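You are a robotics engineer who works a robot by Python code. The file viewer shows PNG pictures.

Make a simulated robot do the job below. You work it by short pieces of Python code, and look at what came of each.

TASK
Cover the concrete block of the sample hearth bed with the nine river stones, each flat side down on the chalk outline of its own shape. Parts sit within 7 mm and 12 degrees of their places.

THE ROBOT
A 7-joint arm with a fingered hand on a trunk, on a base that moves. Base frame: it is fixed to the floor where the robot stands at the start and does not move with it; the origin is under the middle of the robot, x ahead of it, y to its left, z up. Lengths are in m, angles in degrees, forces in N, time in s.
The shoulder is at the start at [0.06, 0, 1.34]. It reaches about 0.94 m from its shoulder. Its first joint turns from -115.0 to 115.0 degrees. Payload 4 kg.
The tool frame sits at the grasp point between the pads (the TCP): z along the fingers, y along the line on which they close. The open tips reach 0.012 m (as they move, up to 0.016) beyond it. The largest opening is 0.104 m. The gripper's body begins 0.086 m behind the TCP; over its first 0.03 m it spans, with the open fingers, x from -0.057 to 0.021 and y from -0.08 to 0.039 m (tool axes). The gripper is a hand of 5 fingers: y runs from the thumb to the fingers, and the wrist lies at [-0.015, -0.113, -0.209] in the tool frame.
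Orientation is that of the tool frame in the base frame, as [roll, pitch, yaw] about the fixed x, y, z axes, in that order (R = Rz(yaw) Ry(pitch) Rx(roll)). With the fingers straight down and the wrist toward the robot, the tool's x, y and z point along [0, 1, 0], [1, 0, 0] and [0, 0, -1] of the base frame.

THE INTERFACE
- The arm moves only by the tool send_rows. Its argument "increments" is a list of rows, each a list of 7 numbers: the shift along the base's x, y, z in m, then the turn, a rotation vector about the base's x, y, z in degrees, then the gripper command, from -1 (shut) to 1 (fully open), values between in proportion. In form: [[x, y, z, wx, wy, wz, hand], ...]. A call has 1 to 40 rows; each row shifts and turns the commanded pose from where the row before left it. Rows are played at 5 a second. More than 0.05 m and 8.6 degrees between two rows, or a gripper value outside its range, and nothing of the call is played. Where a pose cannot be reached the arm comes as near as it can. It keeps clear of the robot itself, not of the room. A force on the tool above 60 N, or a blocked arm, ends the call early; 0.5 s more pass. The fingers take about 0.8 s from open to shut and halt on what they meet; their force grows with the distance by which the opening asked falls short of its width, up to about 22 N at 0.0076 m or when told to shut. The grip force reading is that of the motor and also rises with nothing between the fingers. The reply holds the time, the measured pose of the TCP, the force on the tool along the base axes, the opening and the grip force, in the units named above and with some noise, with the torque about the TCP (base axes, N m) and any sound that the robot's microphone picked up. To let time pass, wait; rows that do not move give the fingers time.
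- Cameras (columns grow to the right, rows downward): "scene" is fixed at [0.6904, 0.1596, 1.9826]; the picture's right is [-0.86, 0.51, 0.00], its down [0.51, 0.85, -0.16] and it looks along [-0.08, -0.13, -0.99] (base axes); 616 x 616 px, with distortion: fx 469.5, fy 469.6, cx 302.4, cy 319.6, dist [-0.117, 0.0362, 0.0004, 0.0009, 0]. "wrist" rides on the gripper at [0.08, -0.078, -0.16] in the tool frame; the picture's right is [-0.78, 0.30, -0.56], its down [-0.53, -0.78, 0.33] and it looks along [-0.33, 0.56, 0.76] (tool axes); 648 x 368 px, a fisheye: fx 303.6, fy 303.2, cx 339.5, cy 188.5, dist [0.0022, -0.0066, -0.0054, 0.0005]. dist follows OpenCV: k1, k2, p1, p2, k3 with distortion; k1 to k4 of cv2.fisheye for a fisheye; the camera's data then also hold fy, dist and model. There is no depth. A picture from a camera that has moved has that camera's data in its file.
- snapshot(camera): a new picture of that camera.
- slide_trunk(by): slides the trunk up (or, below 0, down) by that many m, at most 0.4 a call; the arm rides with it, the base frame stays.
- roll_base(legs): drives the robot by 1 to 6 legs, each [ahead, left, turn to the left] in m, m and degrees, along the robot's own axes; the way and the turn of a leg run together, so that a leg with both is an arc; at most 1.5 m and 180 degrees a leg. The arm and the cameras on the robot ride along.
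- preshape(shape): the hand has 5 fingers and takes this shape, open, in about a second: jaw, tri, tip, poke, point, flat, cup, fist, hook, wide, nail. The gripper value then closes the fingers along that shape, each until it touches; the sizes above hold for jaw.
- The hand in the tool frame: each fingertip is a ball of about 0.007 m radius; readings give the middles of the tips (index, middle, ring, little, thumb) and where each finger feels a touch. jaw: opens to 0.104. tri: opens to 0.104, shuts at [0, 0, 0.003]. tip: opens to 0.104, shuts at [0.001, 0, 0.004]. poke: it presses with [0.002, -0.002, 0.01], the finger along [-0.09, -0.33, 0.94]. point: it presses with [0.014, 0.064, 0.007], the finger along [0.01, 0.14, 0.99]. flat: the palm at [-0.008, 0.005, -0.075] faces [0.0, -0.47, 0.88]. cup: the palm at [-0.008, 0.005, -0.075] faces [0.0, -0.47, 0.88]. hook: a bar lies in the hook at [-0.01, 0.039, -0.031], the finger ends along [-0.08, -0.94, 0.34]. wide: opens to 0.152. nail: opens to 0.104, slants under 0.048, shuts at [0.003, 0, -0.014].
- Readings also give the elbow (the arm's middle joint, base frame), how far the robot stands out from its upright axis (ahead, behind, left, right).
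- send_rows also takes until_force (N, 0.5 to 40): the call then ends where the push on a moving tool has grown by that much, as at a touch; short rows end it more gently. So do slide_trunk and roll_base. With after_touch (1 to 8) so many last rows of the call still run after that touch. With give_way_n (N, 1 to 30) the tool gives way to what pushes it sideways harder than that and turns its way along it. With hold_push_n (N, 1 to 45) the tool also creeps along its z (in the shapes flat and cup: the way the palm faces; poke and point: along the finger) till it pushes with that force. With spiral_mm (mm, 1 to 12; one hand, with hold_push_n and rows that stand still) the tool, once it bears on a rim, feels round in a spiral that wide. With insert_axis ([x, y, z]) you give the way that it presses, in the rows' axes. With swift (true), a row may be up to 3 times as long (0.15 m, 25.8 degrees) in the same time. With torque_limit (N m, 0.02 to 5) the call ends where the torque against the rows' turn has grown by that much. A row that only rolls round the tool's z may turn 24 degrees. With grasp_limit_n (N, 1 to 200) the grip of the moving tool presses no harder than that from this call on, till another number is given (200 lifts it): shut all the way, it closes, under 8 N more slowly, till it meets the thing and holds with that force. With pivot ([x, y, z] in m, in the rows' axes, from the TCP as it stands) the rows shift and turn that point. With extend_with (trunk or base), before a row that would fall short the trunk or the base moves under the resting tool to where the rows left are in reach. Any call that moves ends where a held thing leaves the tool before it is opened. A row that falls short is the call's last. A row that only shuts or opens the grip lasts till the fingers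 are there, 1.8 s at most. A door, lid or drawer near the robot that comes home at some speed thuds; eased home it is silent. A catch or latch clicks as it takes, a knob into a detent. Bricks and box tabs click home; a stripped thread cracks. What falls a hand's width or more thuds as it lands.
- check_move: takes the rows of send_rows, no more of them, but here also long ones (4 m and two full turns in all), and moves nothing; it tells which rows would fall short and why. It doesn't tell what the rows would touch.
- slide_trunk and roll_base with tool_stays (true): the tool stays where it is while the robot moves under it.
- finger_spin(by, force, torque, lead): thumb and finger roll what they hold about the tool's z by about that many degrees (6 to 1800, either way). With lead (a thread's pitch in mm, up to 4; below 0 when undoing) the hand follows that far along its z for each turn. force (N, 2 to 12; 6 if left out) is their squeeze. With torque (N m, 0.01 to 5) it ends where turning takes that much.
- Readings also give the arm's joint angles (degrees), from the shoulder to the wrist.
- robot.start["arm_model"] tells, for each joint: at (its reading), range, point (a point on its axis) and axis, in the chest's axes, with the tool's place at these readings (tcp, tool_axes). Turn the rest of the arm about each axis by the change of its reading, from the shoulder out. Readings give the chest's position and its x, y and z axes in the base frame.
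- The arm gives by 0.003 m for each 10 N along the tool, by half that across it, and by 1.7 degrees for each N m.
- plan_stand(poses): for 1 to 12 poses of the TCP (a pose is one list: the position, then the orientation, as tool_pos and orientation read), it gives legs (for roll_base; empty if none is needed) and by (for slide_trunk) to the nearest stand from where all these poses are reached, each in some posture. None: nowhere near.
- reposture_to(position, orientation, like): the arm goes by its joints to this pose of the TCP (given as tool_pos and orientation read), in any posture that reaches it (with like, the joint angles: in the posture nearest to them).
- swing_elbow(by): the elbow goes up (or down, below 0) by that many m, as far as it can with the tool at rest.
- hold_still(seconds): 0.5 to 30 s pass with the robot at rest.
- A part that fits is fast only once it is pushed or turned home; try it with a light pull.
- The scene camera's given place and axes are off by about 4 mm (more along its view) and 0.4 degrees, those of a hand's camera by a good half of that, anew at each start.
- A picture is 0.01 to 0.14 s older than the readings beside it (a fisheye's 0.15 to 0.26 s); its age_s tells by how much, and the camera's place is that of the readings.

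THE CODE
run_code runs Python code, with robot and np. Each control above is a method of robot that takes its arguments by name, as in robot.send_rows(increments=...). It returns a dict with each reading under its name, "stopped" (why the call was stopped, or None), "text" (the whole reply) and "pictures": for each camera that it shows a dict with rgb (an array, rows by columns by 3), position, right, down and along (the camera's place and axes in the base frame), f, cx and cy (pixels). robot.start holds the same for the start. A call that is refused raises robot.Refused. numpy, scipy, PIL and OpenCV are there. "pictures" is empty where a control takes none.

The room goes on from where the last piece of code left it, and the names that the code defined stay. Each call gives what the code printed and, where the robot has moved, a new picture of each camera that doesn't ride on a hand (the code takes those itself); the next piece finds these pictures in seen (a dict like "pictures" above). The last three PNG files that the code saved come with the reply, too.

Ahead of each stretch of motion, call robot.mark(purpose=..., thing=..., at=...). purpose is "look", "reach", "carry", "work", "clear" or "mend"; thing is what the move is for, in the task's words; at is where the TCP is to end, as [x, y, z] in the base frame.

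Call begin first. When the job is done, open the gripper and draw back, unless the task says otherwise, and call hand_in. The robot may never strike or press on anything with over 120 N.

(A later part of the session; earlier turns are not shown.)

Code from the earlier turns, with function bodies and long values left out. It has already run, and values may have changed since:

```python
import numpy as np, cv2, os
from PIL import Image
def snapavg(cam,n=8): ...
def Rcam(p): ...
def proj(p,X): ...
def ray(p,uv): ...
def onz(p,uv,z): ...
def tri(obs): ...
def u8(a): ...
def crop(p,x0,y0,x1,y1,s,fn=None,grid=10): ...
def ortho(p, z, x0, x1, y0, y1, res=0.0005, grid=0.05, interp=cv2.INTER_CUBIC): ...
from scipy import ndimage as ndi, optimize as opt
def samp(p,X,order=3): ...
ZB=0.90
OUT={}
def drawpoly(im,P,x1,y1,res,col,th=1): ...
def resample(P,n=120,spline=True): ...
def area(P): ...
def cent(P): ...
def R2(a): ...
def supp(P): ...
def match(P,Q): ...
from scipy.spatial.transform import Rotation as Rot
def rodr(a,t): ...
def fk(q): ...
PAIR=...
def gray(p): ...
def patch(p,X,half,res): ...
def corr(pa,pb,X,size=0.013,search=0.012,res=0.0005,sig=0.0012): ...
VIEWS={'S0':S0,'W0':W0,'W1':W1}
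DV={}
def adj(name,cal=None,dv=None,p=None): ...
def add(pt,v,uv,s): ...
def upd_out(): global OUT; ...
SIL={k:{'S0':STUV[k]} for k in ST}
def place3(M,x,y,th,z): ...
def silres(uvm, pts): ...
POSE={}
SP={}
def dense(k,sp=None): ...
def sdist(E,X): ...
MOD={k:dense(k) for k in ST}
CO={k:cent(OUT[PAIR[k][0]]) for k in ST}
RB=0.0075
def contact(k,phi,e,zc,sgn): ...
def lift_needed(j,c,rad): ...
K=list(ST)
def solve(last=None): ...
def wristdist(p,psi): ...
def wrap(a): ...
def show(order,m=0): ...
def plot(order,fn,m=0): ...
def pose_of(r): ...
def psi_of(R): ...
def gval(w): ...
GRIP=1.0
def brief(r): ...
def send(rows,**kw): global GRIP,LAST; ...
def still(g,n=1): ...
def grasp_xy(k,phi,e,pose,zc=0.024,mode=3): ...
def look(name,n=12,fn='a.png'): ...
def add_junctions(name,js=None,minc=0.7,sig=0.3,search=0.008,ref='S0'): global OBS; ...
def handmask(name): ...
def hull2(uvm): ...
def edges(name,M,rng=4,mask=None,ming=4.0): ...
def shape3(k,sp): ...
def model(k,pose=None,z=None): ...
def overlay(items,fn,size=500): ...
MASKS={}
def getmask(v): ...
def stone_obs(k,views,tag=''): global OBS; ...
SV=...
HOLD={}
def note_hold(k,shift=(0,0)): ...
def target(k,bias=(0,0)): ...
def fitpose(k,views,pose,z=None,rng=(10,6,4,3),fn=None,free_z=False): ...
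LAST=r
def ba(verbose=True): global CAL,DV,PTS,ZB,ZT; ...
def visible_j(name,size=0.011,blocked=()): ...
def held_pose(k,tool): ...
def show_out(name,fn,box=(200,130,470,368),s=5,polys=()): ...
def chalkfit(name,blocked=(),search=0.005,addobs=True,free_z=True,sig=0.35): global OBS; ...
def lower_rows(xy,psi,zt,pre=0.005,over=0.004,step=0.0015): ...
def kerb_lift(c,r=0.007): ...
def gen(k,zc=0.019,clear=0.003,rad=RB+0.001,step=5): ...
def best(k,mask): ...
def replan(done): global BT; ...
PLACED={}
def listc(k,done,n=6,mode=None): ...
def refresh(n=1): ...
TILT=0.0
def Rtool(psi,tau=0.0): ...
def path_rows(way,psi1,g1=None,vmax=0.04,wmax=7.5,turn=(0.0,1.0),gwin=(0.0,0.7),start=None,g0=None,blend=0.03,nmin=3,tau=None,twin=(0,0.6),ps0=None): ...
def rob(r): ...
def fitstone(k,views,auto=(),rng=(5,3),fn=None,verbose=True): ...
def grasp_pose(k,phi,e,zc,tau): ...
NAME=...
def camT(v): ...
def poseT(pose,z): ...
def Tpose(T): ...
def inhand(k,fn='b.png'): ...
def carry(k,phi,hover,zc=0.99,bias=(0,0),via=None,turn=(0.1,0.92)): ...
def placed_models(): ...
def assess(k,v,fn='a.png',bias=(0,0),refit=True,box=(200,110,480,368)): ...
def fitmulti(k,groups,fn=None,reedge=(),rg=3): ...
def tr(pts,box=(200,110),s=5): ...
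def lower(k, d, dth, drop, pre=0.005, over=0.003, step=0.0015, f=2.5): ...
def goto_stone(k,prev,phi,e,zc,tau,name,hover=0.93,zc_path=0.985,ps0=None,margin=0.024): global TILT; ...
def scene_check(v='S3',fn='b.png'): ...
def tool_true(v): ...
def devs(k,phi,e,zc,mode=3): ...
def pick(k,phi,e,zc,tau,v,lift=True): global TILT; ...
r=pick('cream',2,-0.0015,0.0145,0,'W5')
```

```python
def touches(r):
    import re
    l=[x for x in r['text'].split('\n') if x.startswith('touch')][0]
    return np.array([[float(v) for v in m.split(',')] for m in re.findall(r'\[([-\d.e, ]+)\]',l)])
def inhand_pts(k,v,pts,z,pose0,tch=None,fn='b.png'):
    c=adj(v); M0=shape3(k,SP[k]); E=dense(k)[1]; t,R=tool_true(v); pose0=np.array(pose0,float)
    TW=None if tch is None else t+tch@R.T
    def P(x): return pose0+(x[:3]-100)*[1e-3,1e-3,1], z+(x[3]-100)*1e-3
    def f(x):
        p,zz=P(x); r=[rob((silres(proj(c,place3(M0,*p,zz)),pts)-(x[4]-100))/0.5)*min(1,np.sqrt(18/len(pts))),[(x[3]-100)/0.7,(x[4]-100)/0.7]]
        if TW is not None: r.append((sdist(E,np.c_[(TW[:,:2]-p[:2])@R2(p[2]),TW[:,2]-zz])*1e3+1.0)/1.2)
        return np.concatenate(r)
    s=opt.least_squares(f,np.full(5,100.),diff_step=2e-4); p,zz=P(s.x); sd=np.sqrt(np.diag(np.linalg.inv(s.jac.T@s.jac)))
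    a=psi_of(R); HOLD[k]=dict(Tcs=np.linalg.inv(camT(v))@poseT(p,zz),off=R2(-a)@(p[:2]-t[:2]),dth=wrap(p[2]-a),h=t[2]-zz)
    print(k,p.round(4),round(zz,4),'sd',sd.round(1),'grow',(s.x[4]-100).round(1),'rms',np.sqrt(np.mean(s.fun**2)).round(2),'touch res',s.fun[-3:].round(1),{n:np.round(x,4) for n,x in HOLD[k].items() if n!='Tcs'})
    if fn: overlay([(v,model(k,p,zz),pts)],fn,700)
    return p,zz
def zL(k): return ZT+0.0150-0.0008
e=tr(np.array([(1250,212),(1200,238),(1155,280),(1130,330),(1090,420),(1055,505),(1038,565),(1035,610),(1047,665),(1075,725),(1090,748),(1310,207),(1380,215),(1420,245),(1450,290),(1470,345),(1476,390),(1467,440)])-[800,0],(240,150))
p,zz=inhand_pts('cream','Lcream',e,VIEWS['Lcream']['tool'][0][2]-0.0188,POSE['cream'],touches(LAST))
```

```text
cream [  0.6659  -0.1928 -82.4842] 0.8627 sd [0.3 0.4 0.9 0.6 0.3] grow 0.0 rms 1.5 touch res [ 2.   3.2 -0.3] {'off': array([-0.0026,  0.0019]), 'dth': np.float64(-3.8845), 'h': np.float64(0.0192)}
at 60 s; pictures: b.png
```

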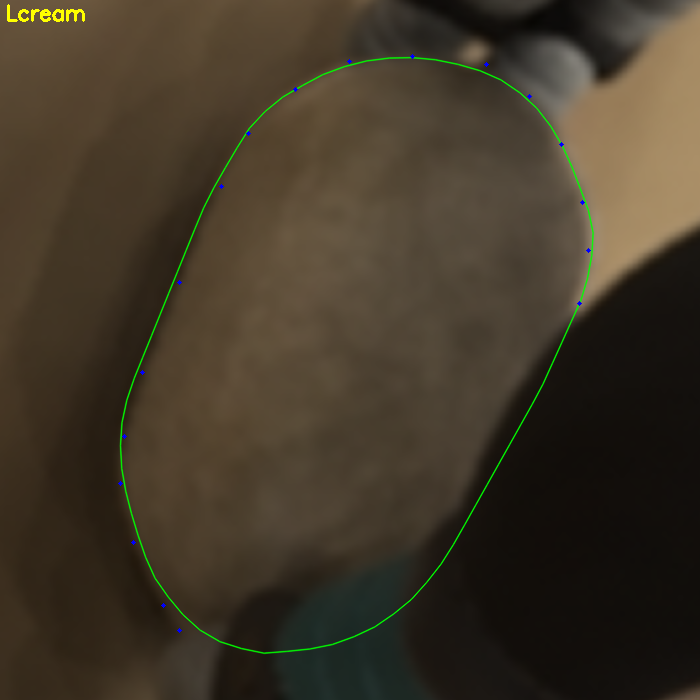

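```python
HOLD['cream']['off']=HOLD['cream']['off']+[0.0007,0]
r=carry('cream',3,0.028,zc=0.98)
if r and not r['stopped']: ps,p2,z=assess('cream','Hcream',refit=False)
```

```text
16 every row is in reach
stopped: None
clock: 63.4
tool_pos: [0.7497, 0.0061, 0.9469]
orientation: [-179.7, 0.0, 94.2]
ft_force: [0.2, 0.4, -2.3]
wrist_torque: [0.01, 0.01, 0.02]
grip_width: 0.0789
grasp_force: 22.5
fingertips: [[0.0094, 0.0398, 0.0035], [-0.0083, 0.0414, 0.0041], [-0.0254, -0.0053, -0.065], [-0.0368, -0.0065, -0.071], [0.0003, -0.047, 0.0055]]
touch: [[0.0071, 0.0345, 0.0044], [-0.008, 0.0366, 0.0045], -, -, [0.0001, -0.0406, 0.0043]]
joint angles: [4.1, 62.0, 1.0, 121.3, -6.6, -39.9, -1.9]
joints allow a turn about the tool's z of: [340.0, -330.0]
trunk travel left (down, up): [-0.922, 0.068]
Hcream chalk n 544 of 577 shift,rot,dz,off [-0.17  0.07 -0.   -0.    0.11] sd [0.08 0.08 0.07 0.01 0.06] apparent [-0.2  0.1] at [0.752 0.058] rms 0.36
stone minus outline (carried fit, refit) [1.  0.5 0.1] [1.  0.5 0.1] bottom above block 28.2
at 63 s; pictures: scene, a.png
```

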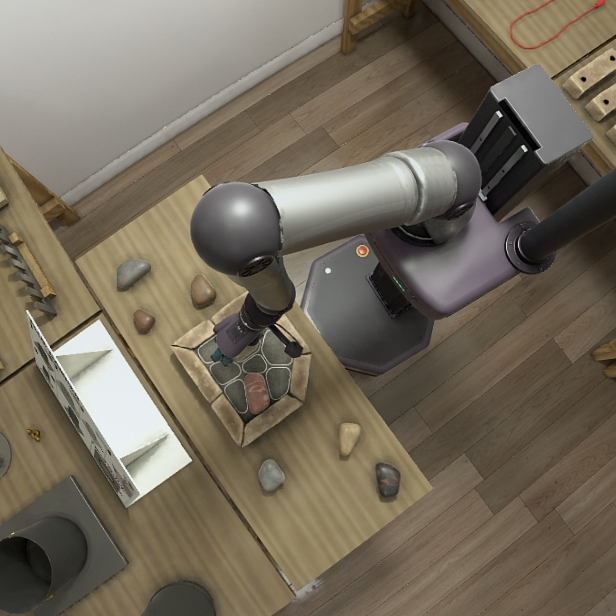

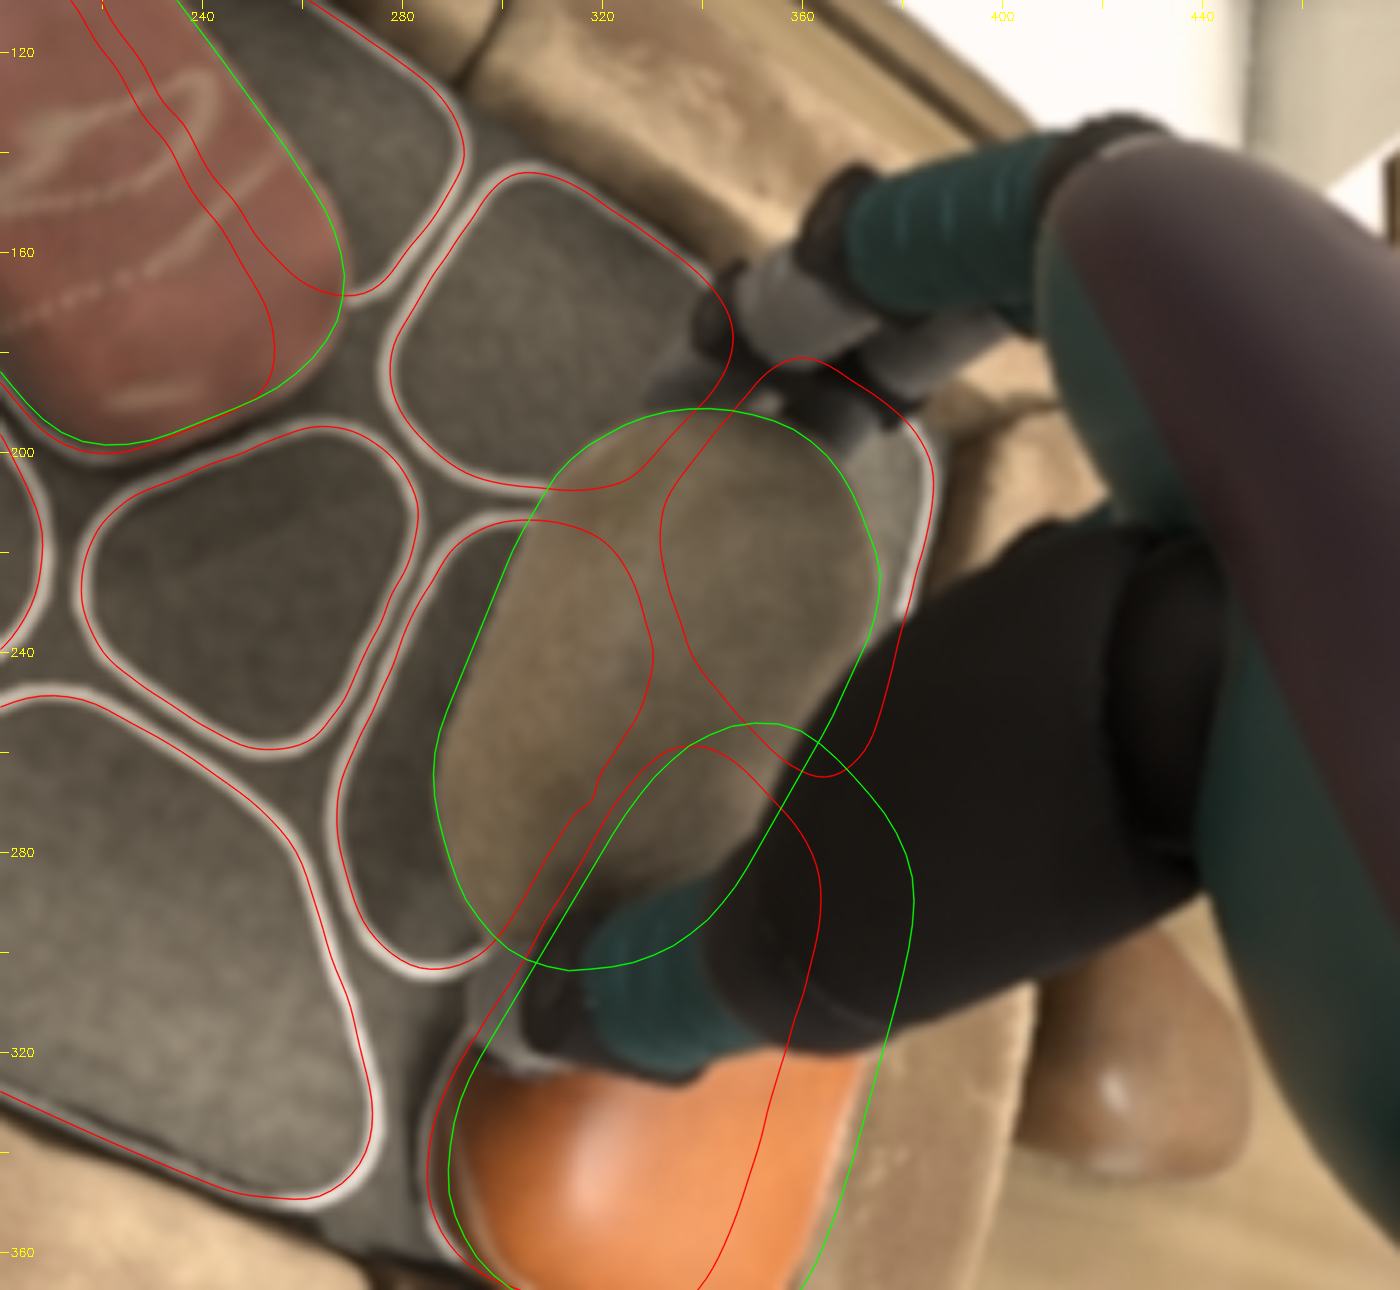

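```python
r=lower('cream',(-1.3,-1.0),-0.1,z-ZB,f=3.0)
ps,p2,z=assess('cream','Pcream',refit=False)
listc('brown',['pink','orange','cream'],8)
```

```text
stopped: stopped in row 13: the force on the tool changed by as much as was asked; the commanded pose now lies on the row's line, as far along as the tool got
clock: 66.8
tool_pos: [0.749, 0.0058, 0.9177]
orientation: [-179.7, -0.1, 94.1]
ft_force: [-1.0, 1.1, -0.9]
wrist_torque: [0.04, -0.03, -0.02]
grip_width: 0.0785
grasp_force: 21.9
fingertips: [[0.0081, 0.0388, 0.0032], [-0.0083, 0.0414, 0.0041], [-0.0252, -0.0041, -0.0654], [-0.0368, -0.0065, -0.071], [0.0001, -0.0459, 0.0043]]
touch: [[0.0057, 0.0346, 0.0049], [-0.0076, 0.037, 0.0034], -, -, [-0.0005, -0.0412, 0.0052]]
joint angles: [4.0, 67.4, 0.8, 118.3, -6.4, -42.5, -2.1]
joints allow a turn about the tool's z of: [340.0, -330.0]
trunk travel left (down, up): [-0.923, 0.067]
stopped in row 13: the force on the tool changed by as much as was asked; the commanded pose now lies on the row's line, as far along as the tool got
expected touch z 0.9187
Pcream chalk n 488 of 502 shift,rot,dz,off [-0.32 -0.39 -0.   -0.    0.27] sd [0.07 0.08 0.07 0.01 0.05] apparent [-0.3 -0.4] at [0.749 0.064] rms 0.27
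stone minus outline (carried fit, refit) [-0.3  0.9  0. ] [-0.3  0.9  0. ] bottom above block -0.1
   brown mode 3.0 pick -71 place 85.0 e -6 w 70 ang [-10.  -2. -14.] lift 3.2 cost 2.3 wd 0.456
   brown mode 3.0 pick -76 place 80.0 e -6 w 72 ang [ -8.  -1. -17.] lift 3.1 cost 2.31 wd 0.463
   brown mode 3.0 pick -81 place 75.0 e -6 w 73 ang [ -3.   6. -22.] lift 3.2 cost 2.32 wd 0.47
   brown mode 3.0 pick -71 place 85.0 e -4 w 70 ang [ -6.  -6. -16.] lift 3.3 cost 2.36 wd 0.456
   brown mode 3.0 pick -66 place 90.0 e -4 w 69 ang [ -8.  -5. -17.] lift 3.3 cost 2.38 wd 0.45
   brown mode 3.0 pick -86 place 70.0 e -6 w 73 ang [  3.  13. -25.] lift 3.3 cost 2.42 wd 0.478
   brown mode 3.0 pick -76 place 80.0 e -4 w 72 ang [ -1.  -4. -18.] lift 3.2 cost 2.43 wd 0.463
   brown mode 3.0 pick -91 place 65.0 e -6 w 73 ang [  3.  16. -26.] lift 3.3 cost 2.45 wd 0.486
at 67 s; pictures: scene, a.png
```

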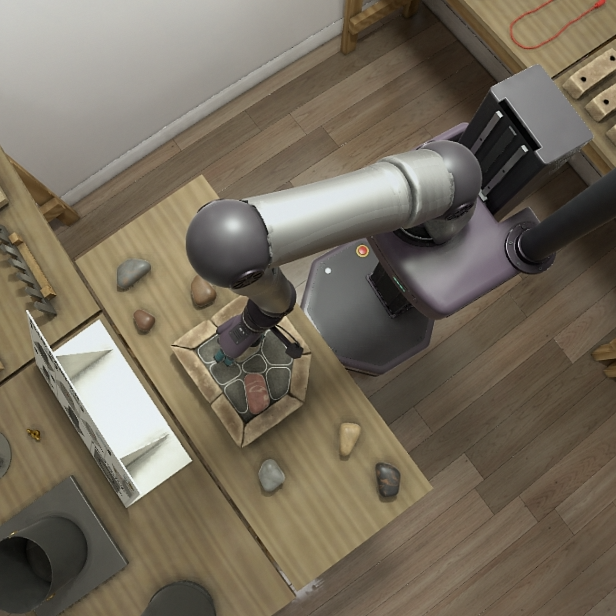

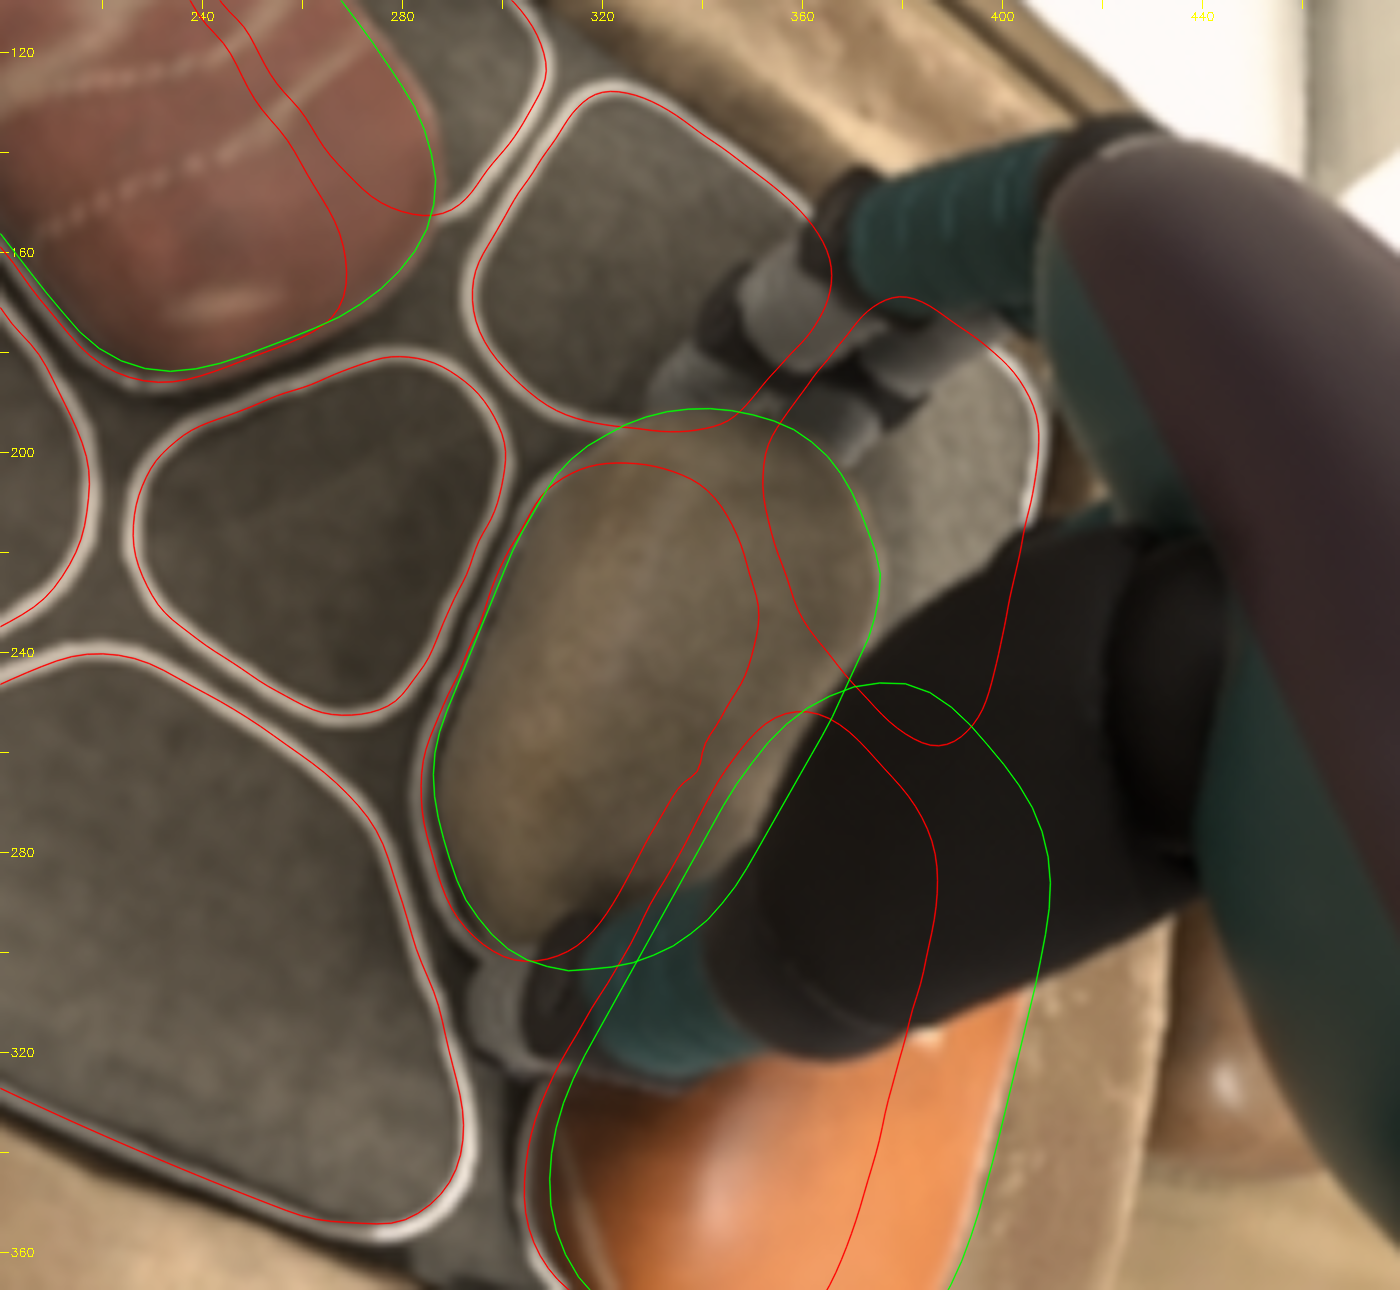

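```python
PLACED['cream']=np.array([*CO['cream'],0.])
def scan(k,zc=0.017,n=14,phis=range(-180,180,3)):
    L=[]; o3=np.r_[CO[k],0]
    for phi in phis:
        for e in np.arange(-0.008,0.0081,0.001):
            d=devs(k,phi,e,zc)
            if abs(d[0])>12 or abs(d[1]+d[2])>26 or max(map(abs,d))>32: continue
            cs=[contact(k,phi,e,zc,-1)]+[contact(k,phi,e+o,zc,1) for o in (-0.009,0.009)]
            w=cs[0][3]+max(cs[1][3],cs[2][3])-2*RB
            cl=min(sdist(MOD[j][1],(c[0]+o3+c[2]*0.003+[0,0,0.003]-np.r_[CO[j],0])[None])[0] for j in PLACED for c in cs)-0.007
            kl=[kerb_lift(c[0]+o3) for c in cs]
            q=(d[0]/8)**2+((d[1]+d[2])/16)**2+(max(map(abs,d))/28)**4+(e/0.005)**2*0.4+(max(0,0.003-cl)/0.002)**2
            L.append((round(q,2),phi,round(wrap(phi+POSE[k][2])),round(e*1e3),round(w*1e3),d,round(cl*1e3,1),np.round(np.array(kl)*1e3,1).tolist()))
    L.sort(); seen=[]
    for l in L:
        if all(abs(wrap(l[1]-s))>7 for s in seen): seen.append(l[1]); print('q,phi,pick,e,w,dev,clear,kerb',l)
        if len(seen)>=n: break
scan('brown',n=7)
```

```text
q,phi,pick,e,w,dev,clear,kerb (np.float64(0.56), -126, 78, 2, 75, [-1, -4, -7], np.float64(5.8), [4.4, 0.0, 0.0])
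q,phi,pick,e,w,dev,clear,kerb (np.float64(0.86), -135, 69, -3, 77, [-6, 10, -14], np.float64(2.7), [3.3, 0.0, 0.0])
q,phi,pick,e,w,dev,clear,kerb (np.float64(1.52), -117, 87, 6, 74, [-5, 4, -15], np.float64(9.7), [5.0, 0.0, 0.0])
q,phi,pick,e,w,dev,clear,kerb (np.float64(1.54), -87, 117, 1, 67, [-8, 16, -22], np.float64(11.2), [5.3, 0.0, 0.0])
q,phi,pick,e,w,dev,clear,kerb (np.float64(1.63), 69, -87, -7, 73, [1, 18, -25], np.float64(5.1), [0.0, 3.8, 5.5])
q,phi,pick,e,w,dev,clear,kerb (np.float64(2.4), 78, -78, -5, 73, [-2, -2, -19], np.float64(14.2), [0.0, 5.3, 5.4])
q,phi,pick,e,w,dev,clear,kerb (np.float64(2.78), 60, -96, -3, 73, [0, 16, -29], np.float64(1.2), [0.0, 2.1, 5.4])
at 67 s; pictures: none, as the robot has not moved
```

```python
def release(k,w,d=(0,0,0)):
    t,R=pose_of(LAST); robot.mark(purpose='clear',thing=NAME[k],at=[float(t[0]),float(t[1]),0.985])
    rows=([[*map(float,d),0,0,0,-1.]] if any(d) else [])+still(gval(w),1)
    r=send(rows); PLACED[k]=np.array([*CO[k],0.]); return r
r=release('cream',0.089,(0,-0.001,-0.0003))
r=goto_stone('brown','cream',75,-0.005,0.017,-6,'W6',hover=0.935)
VIEWS['S3']=snapavg('scene',6); scene_check()
```

```text
stopped: None
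clock: 68.3
tool_pos: [0.7481, 0.0044, 0.9179]
orientation: [-179.6, -0.1, 94.1]
ft_force: [0.3, 0.1, 0.3]
wrist_torque: [0.01, -0.02, -0.01]
grip_width: 0.0898
grasp_force: 0.1
fingertips: [[0.0087, 0.0501, 0.0041], [-0.0089, 0.0515, 0.0038], [-0.0254, -0.0081, -0.0588], [-0.0356, -0.0084, -0.0628], [-0.0003, -0.0521, 0.0031]]
joint angles: [4.2, 67.5, 0.7, 118.3, -6.7, -42.4, -2.1]
joints allow a turn about the tool's z of: [340.0, -330.0]
trunk travel left (down, up): [-0.923, 0.067]
16 psi -80.8 every row is in reach
stopped: None
clock: 72.1
tool_pos: [0.7658, -0.1761, 0.9345]
orientation: [173.6, 0.0, 9.1]
ft_force: [-0.5, -0.4, -0.3]
wrist_torque: [-0.01, -0.02, 0.05]
grip_width: 0.0968
grasp_force: 0.1
fingertips: [[0.0086, 0.0539, 0.0037], [-0.0088, 0.0546, 0.0034], [-0.0249, -0.0064, -0.0566], [-0.0358, -0.0079, -0.0628], [0.0001, -0.0565, 0.0032]]
joint angles: [-5.6, 69.0, -13.4, 102.8, 92.9, -30.5, -13.2]
joints allow a turn about the tool's z of: [280.0, -360.0]
trunk travel left (down, up): [-0.923, 0.067]
at 72 s; pictures: scene, a.png, b.png
```

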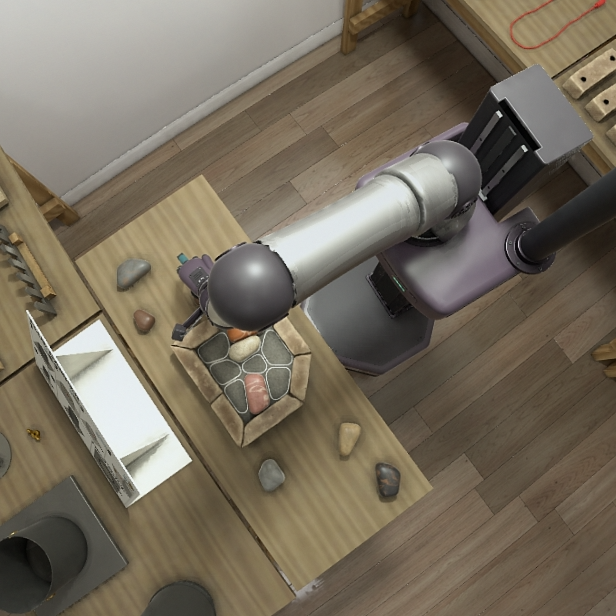

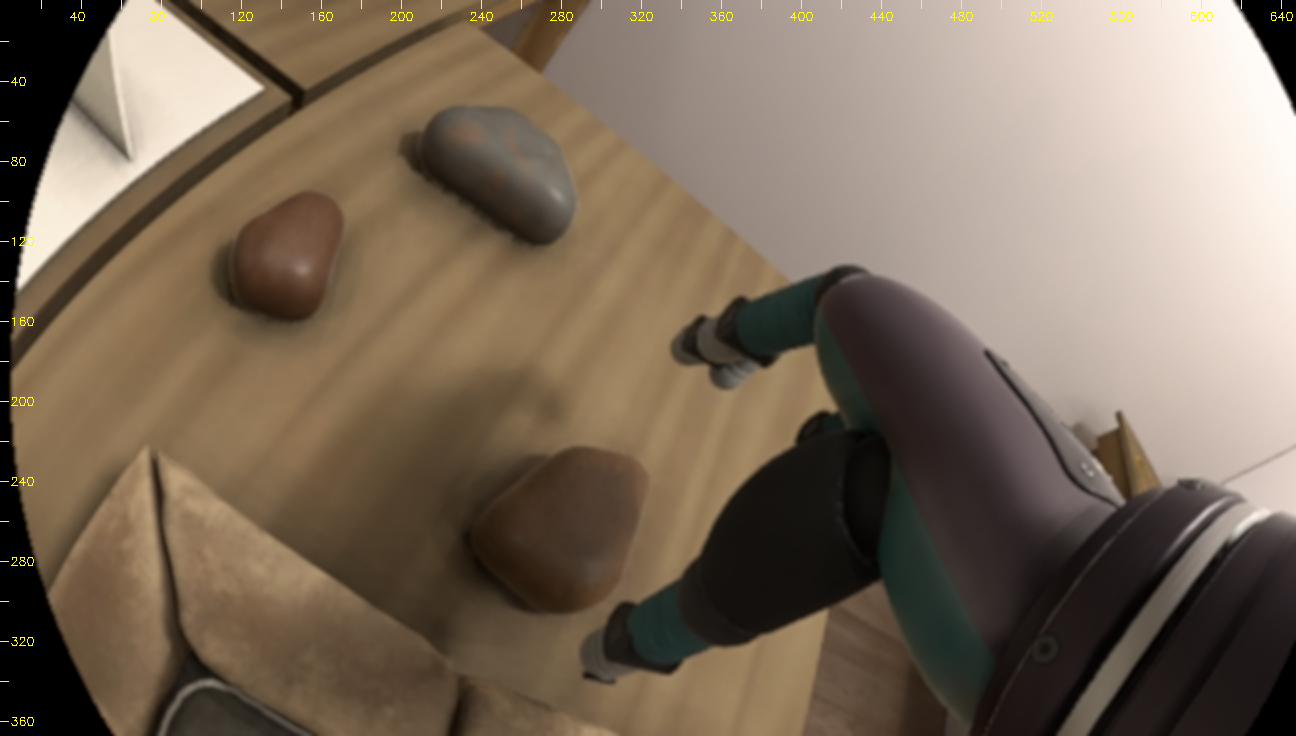

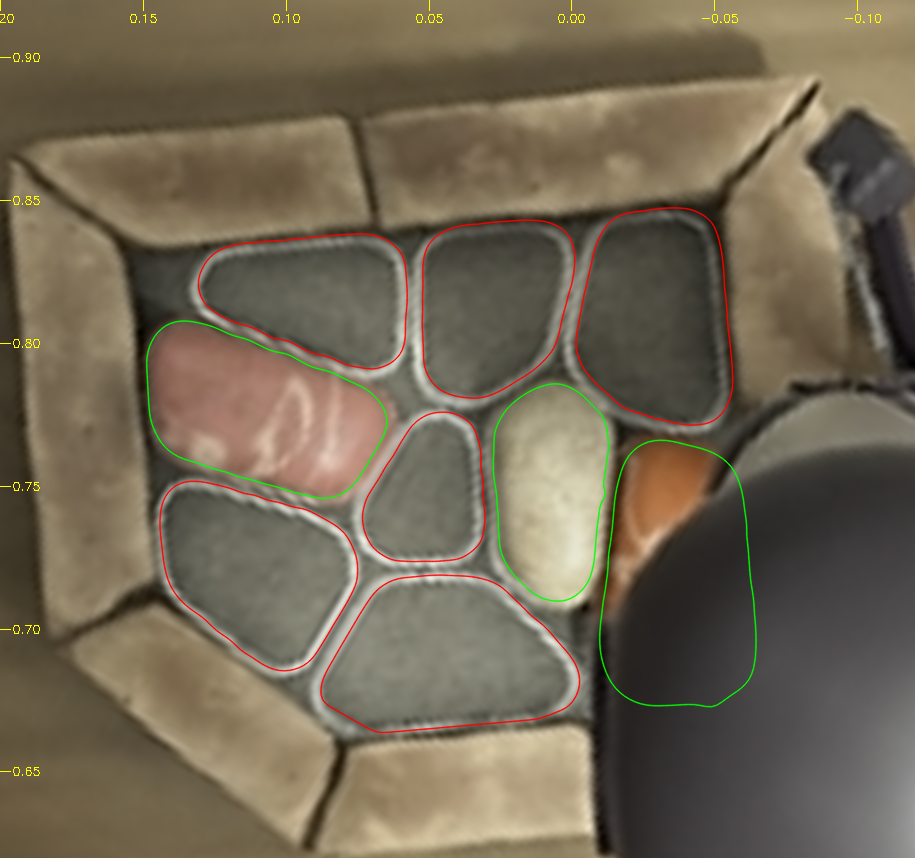

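```python
add('Pw','W6',(132.3,44),0.6); add('Tc','W6',(234.5,12),1.0)
for k in ['brown','small','grey']:
    SV[k]=SV[k]+['W6']; fitstone(k,SV[k],auto=['W6'],rng=(5,3))
refresh(1)
overlay([('W6',model(k),SIL[k]['W6']) for k in ['brown','small','grey']],'a.png',500)
print(tool_true('W6')[0],VIEWS['W6']['tool'][0])
for phi in (70,73,76,79): print(phi,[(e,devs('brown',phi,e*1e-3,0.017)) for e in (-7,-6,-5,-4,-3)])
print(grasp_pose('brown',75,-0.005,0.017,-6))
print(onz(adj('W6'),np.array([[150,280],[220,324],[226,332]]),0.905))
```

```text
brown [ 769.63 -175.68 -155.18   38.86   13.26    3.51    0.12    0.23   -0.7    -0.07] rms 0.57
small [ 929.65 -187.7   -63.1    36.08   14.86    2.94    0.07   -0.29   -0.62    1.75] rms 0.47
grey [ 900.21 -310.28  -86.17   40.67   13.19    3.37    0.18    1.43   -2.34   -0.43] rms 0.39
scene [ 1.2 -0.9 -0.8] [ 0.08 -0.22 -0.03] wrist [-0.3  0.9  2. ] [0.17 0.08 0.02] sd [0.8 0.7 1.1]
ZB 0.8997 1.4 ZT 0.8494 1.5 J0 [0.7828 0.0541 0.8997] [0.5 0.5 1.4]
{'W0': 0.54, 'W1': 0.35, 'H2': 0.13, 'W4': 0.28, 'W6': 0.48, 'P1': 0.22, 'W3': 0.12, 'W5': 0.66, 'W2': 0.19, 'S0': 0.31}
brown [ 769.57 -175.59 -155.03   38.8    14.41    3.48    0.12    0.21   -0.68   -0.09] rms 0.55
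grey [ 899.97 -310.21  -86.09   40.46   13.95    3.37    0.18    1.42   -2.27   -0.37] rms 0.39
small [ 929.25 -187.45  -62.99   36.6    15.05    2.87    0.08   -0.28   -0.56    1.89] rms 0.44
lgrey [846.19 286.95  93.04  42.97  16.77   3.28   0.24   1.33  -3.1   -0.9 ] rms 0.41
black [619.39 435.09  63.64  39.06  13.23   3.15   0.1    0.64   2.1    0.91] rms 0.38
tan [645.99 305.54 -37.71  36.18  14.84   2.94  -0.05   0.15   1.28  -1.15] rms 0.58
[ 0.76555975 -0.17610547  0.93454461] [ 0.7658 -0.1761  0.9345]
70 [(-7, [-1, 17, -25]), (-6, [3, 12, -25]), (-5, [5, 6, -26]), (-4, [6, 3, -26]), (-3, [7, 2, -26])]
73 [(-7, [-4, 7, -23]), (-6, [-2, 5, -23]), (-5, [1, 4, -23]), (-4, [5, 3, -24]), (-3, [7, 0, -24])]
76 [(-7, [-6, 7, -20]), (-6, [-3, 5, -21]), (-5, [-1, 1, -21]), (-4, [1, -2, -21]), (-3, [4, -5, -21])]
79 [(-7, [-9, 3, -18]), (-6, [-7, -1, -18]), (-5, [-3, -2, -18]), (-4, [0, -4, -19]), (-3, [1, -5, -19])]
(array([ 0.76469152, -0.17672286,  0.86990587]), np.float64(-80.03177625677014), np.float64(0.07282762190219268))
[[ 0.84086469 -0.09453943  0.905     ]
 [ 0.79447496 -0.09892092  0.905     ]
 [ 0.78907585 -0.09690556  0.905     ]]
at 72 s; pictures: a.png
```

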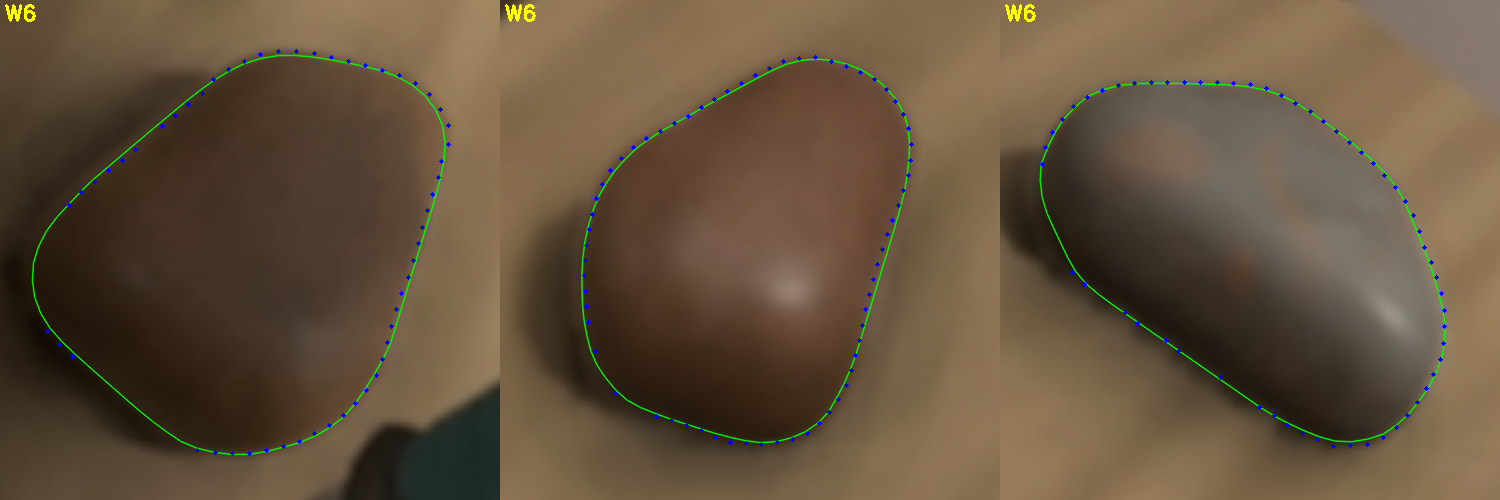

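```python
def pick(k,phi,e,zc,tau,v,lift=True,margin=None):
    global TILT
    TILT=tau; p,psi,w=grasp_pose(k,phi,e,zc,tau); t,R=tool_true(v); print('grasp',p.round(4),round(psi,1),round(w,4))
    robot.mark(purpose='reach',thing=NAME[k],at=[float(x) for x in p])
    rows=path_rows([[p[0],p[1],t[2]-0.018],p],psi,g1=None if margin is None else gval(w+margin),gwin=(0,0.2),vmax=0.016,turn=(0,0.5),twin=(0,0.5),blend=0.008,ps0=psi,start=(t,R))
    r=send(rows+still(rows[-1][6],1)+still(-1,1))
    if r['stopped'] or r['grip_width']<w-0.02: return r
    look('G'+k,fn=None); MASKS.pop('G'+k,None)
    if lift:
        robot.mark(purpose='carry',thing=NAME[k],at=[*map(float,CO[k]),float(ZB+zc+0.0035)])
        r=send([[0,0,d,0,0,0,-1.] for d in (0.002,0.004,0.005,0.004)]+still(-1,2))
        look('L'+k,fn=None); MASKS.pop('L'+k,None)
        def gam(p): q=dict(p); q['rgb']=255*(np.clip(p['rgb']/np.percentile(p['rgb'][150:330,240:400],99),0,1))**0.7; return q
        Image.fromarray(np.hstack([crop(gam(VIEWS[u+k]),240,150,400,330,5) for u in 'LG'])).save('a.png')
    return r
r=pick('brown',76,-0.005,0.017,-6,'W6',margin=0.016)
del SV['brown']
```

```text
grasp [ 0.7647 -0.1767  0.8699] -79.0 0.0727
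stopped: None
clock: 75.8
tool_pos: [0.7643, -0.1782, 0.8692]
orientation: [174.2, -0.2, 10.7]
ft_force: [0.0, 1.1, -0.2]
mean force: [-0.15, 0.03, 0.0]
wrist_torque: [0.06, 0.03, 0.0]
grip_width: 0.0698
grasp_force: 22.1
fingertips: [[0.0076, 0.0431, 0.0056], [-0.0093, 0.045, 0.0044], [-0.0246, -0.0065, -0.0626], [-0.035, -0.0075, -0.0677], [0.0007, -0.0373, 0.0031]]
touch: [[0.007, 0.0386, 0.0033], [-0.0085, 0.0407, 0.0046], -, -, [0.0006, -0.0329, 0.0036]]
joint angles: [-5.6, 79.5, -13.7, 96.5, 86.1, -29.1, -4.4]
joints allow a turn about the tool's z of: [280.0, -360.0]
trunk travel left (down, up): [-0.923, 0.067]
stopped: None
clock: 77.1
tool_pos: [0.7647, -0.1786, 0.8856]
orientation: [174.1, -0.2, 10.7]
ft_force: [0.4, 0.4, -4.0]
mean force: [-0.24, 0.01, -2.69]
wrist_torque: [0.02, 0.01, 0.0]
grip_width: 0.0699
grasp_force: 22.5
fingertips: [[0.0092, 0.043, 0.007], [-0.0093, 0.045, 0.0044], [-0.0253, -0.0049, -0.0656], [-0.0367, -0.006, -0.0711], [0.0001, -0.0364, 0.0029]]
touch: [[0.0069, 0.0377, 0.0004], [-0.0088, 0.0415, 0.0037], -, -, [0.0003, -0.0323, 0.0034]]
joint angles: [-5.5, 76.9, -13.8, 98.3, 86.6, -29.2, -5.8]
joints allow a turn about the tool's z of: [280.0, -360.0]
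trunk travel left (down, up): [-0.923, 0.067]
at 77 s; pictures: scene, a.png
```

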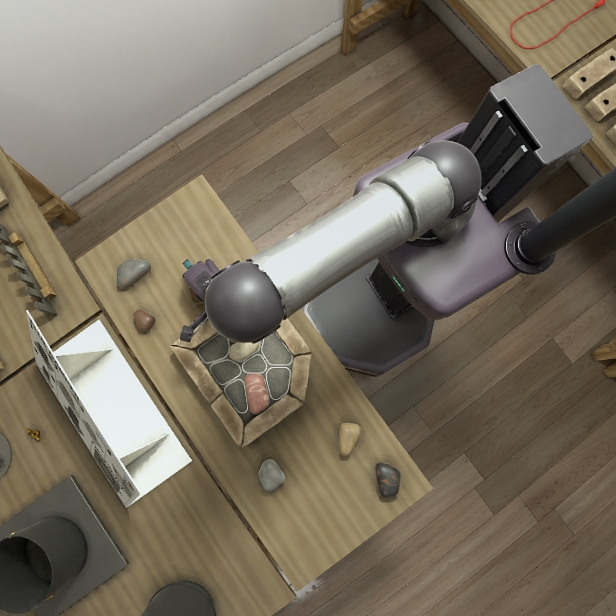

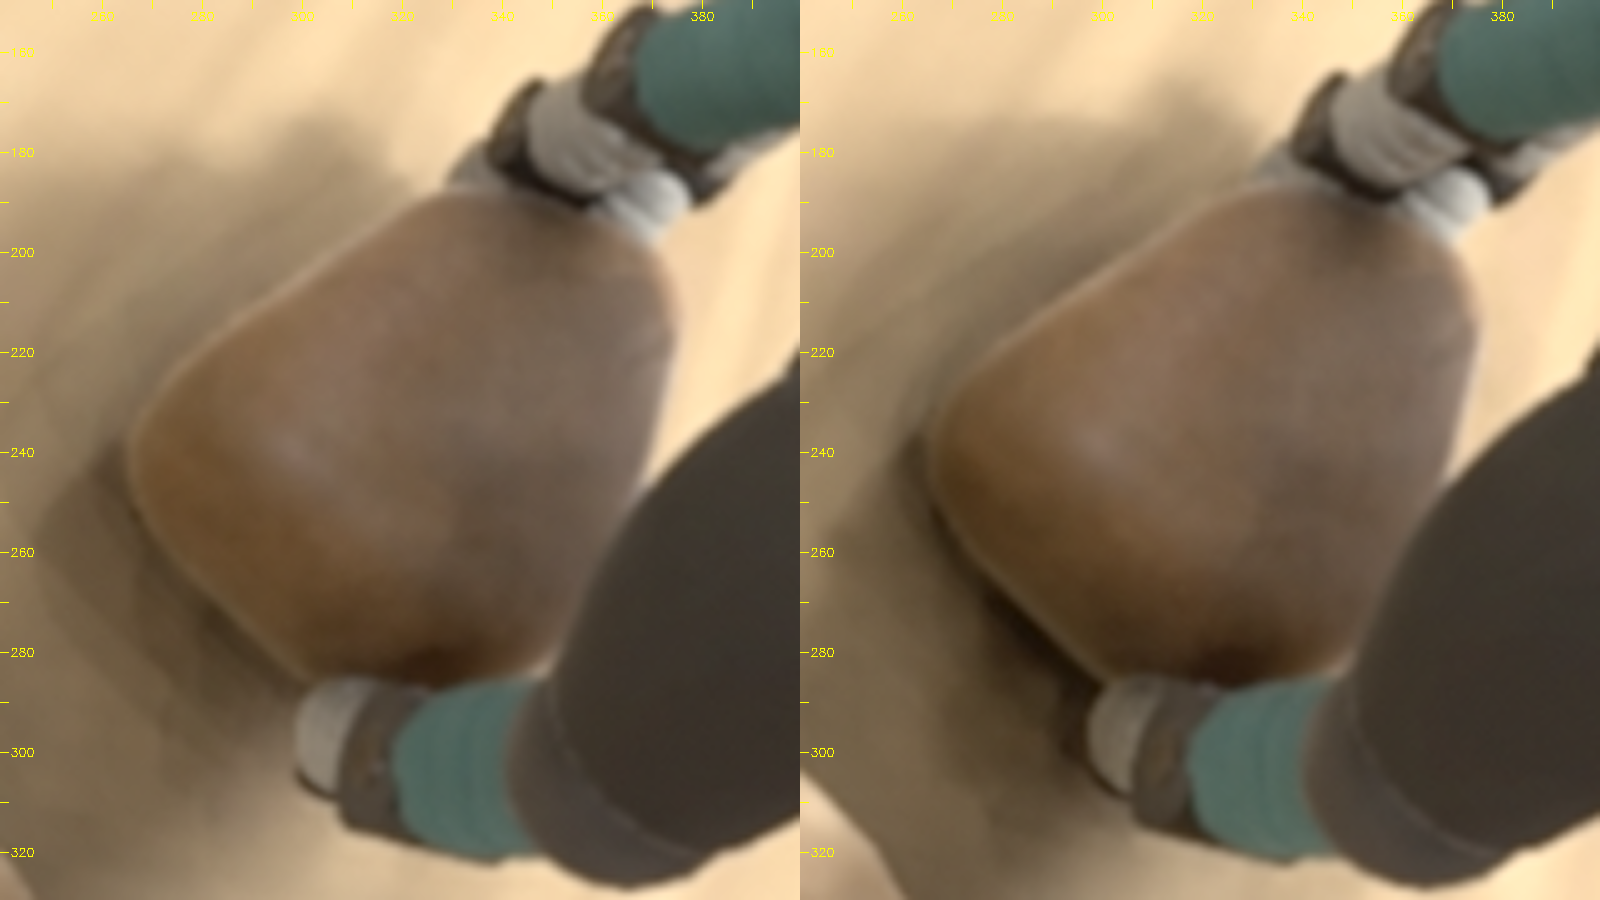

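```python
e=tr([(410,203),(360,233),(290,280),(220,328),(165,382),(135,425),(128,465),(136,510),(165,570),(210,618),(260,660),(290,684),(450,193),(520,196),(580,212),(630,240),(662,275),(677,320),(670,380),(655,440),(645,475)],(240,150))
p,zz=inhand_pts('brown','Lbrown',e,VIEWS['Lbrown']['tool'][0][2]-0.0208,POSE['brown'],touches(LAST))
r=carry('brown',76,0.028,zc=0.985,turn=(0.08,0.92))
if r and not r['stopped']: ps,p2,z=assess('brown','Hbrown',refit=False)
```

```text
brown [   0.772    -0.1799 -157.1734] 0.8646 sd [0.2 0.4 0.6 0.6 0.2] grow 1.5 rms 0.97 touch res [1.8 2.3 0.6] {'off': array([0.0026, 0.007 ]), 'dth': np.float64(-77.8528), 'h': np.float64(0.021)}
26 every row is in reach
stopped: None
clock: 82.6
tool_pos: [0.7277, 0.1078, 0.9476]
orientation: [174.3, 0.2, 168.3]
ft_force: [0.0, -0.2, -3.3]
wrist_torque: [-0.03, -0.02, 0.02]
grip_width: 0.0699
grasp_force: 22.1
fingertips: [[0.009, 0.0433, 0.006], [-0.0082, 0.0464, 0.0037], [-0.0247, -0.0046, -0.0651], [-0.0367, -0.006, -0.0711], [0.0001, -0.0364, 0.0029]]
touch: [[0.0067, 0.039, 0.0045], [-0.0088, 0.0418, 0.0042], -, -, [-0.0012, -0.0327, 0.0045]]
joint angles: [3.0, 65.0, -1.0, 107.2, -90.1, -43.2, 11.1]
joints allow a turn about the tool's z of: [360.0, -260.0]
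trunk travel left (down, up): [-0.923, 0.067]
Hbrown chalk n 241 of 250 shift,rot,dz,off [-0.11  0.06 -0.12 -0.    0.14] sd [0.09 0.08 0.08 0.01 0.06] apparent [-0.1  0.1] at [0.753 0.063] rms 0.49
stone minus outline (carried fit, refit) [2.4 1.6 0.4] [2.4 1.6 0.4] bottom above block 27.4
at 83 s; pictures: scene, b.png, a.png
```

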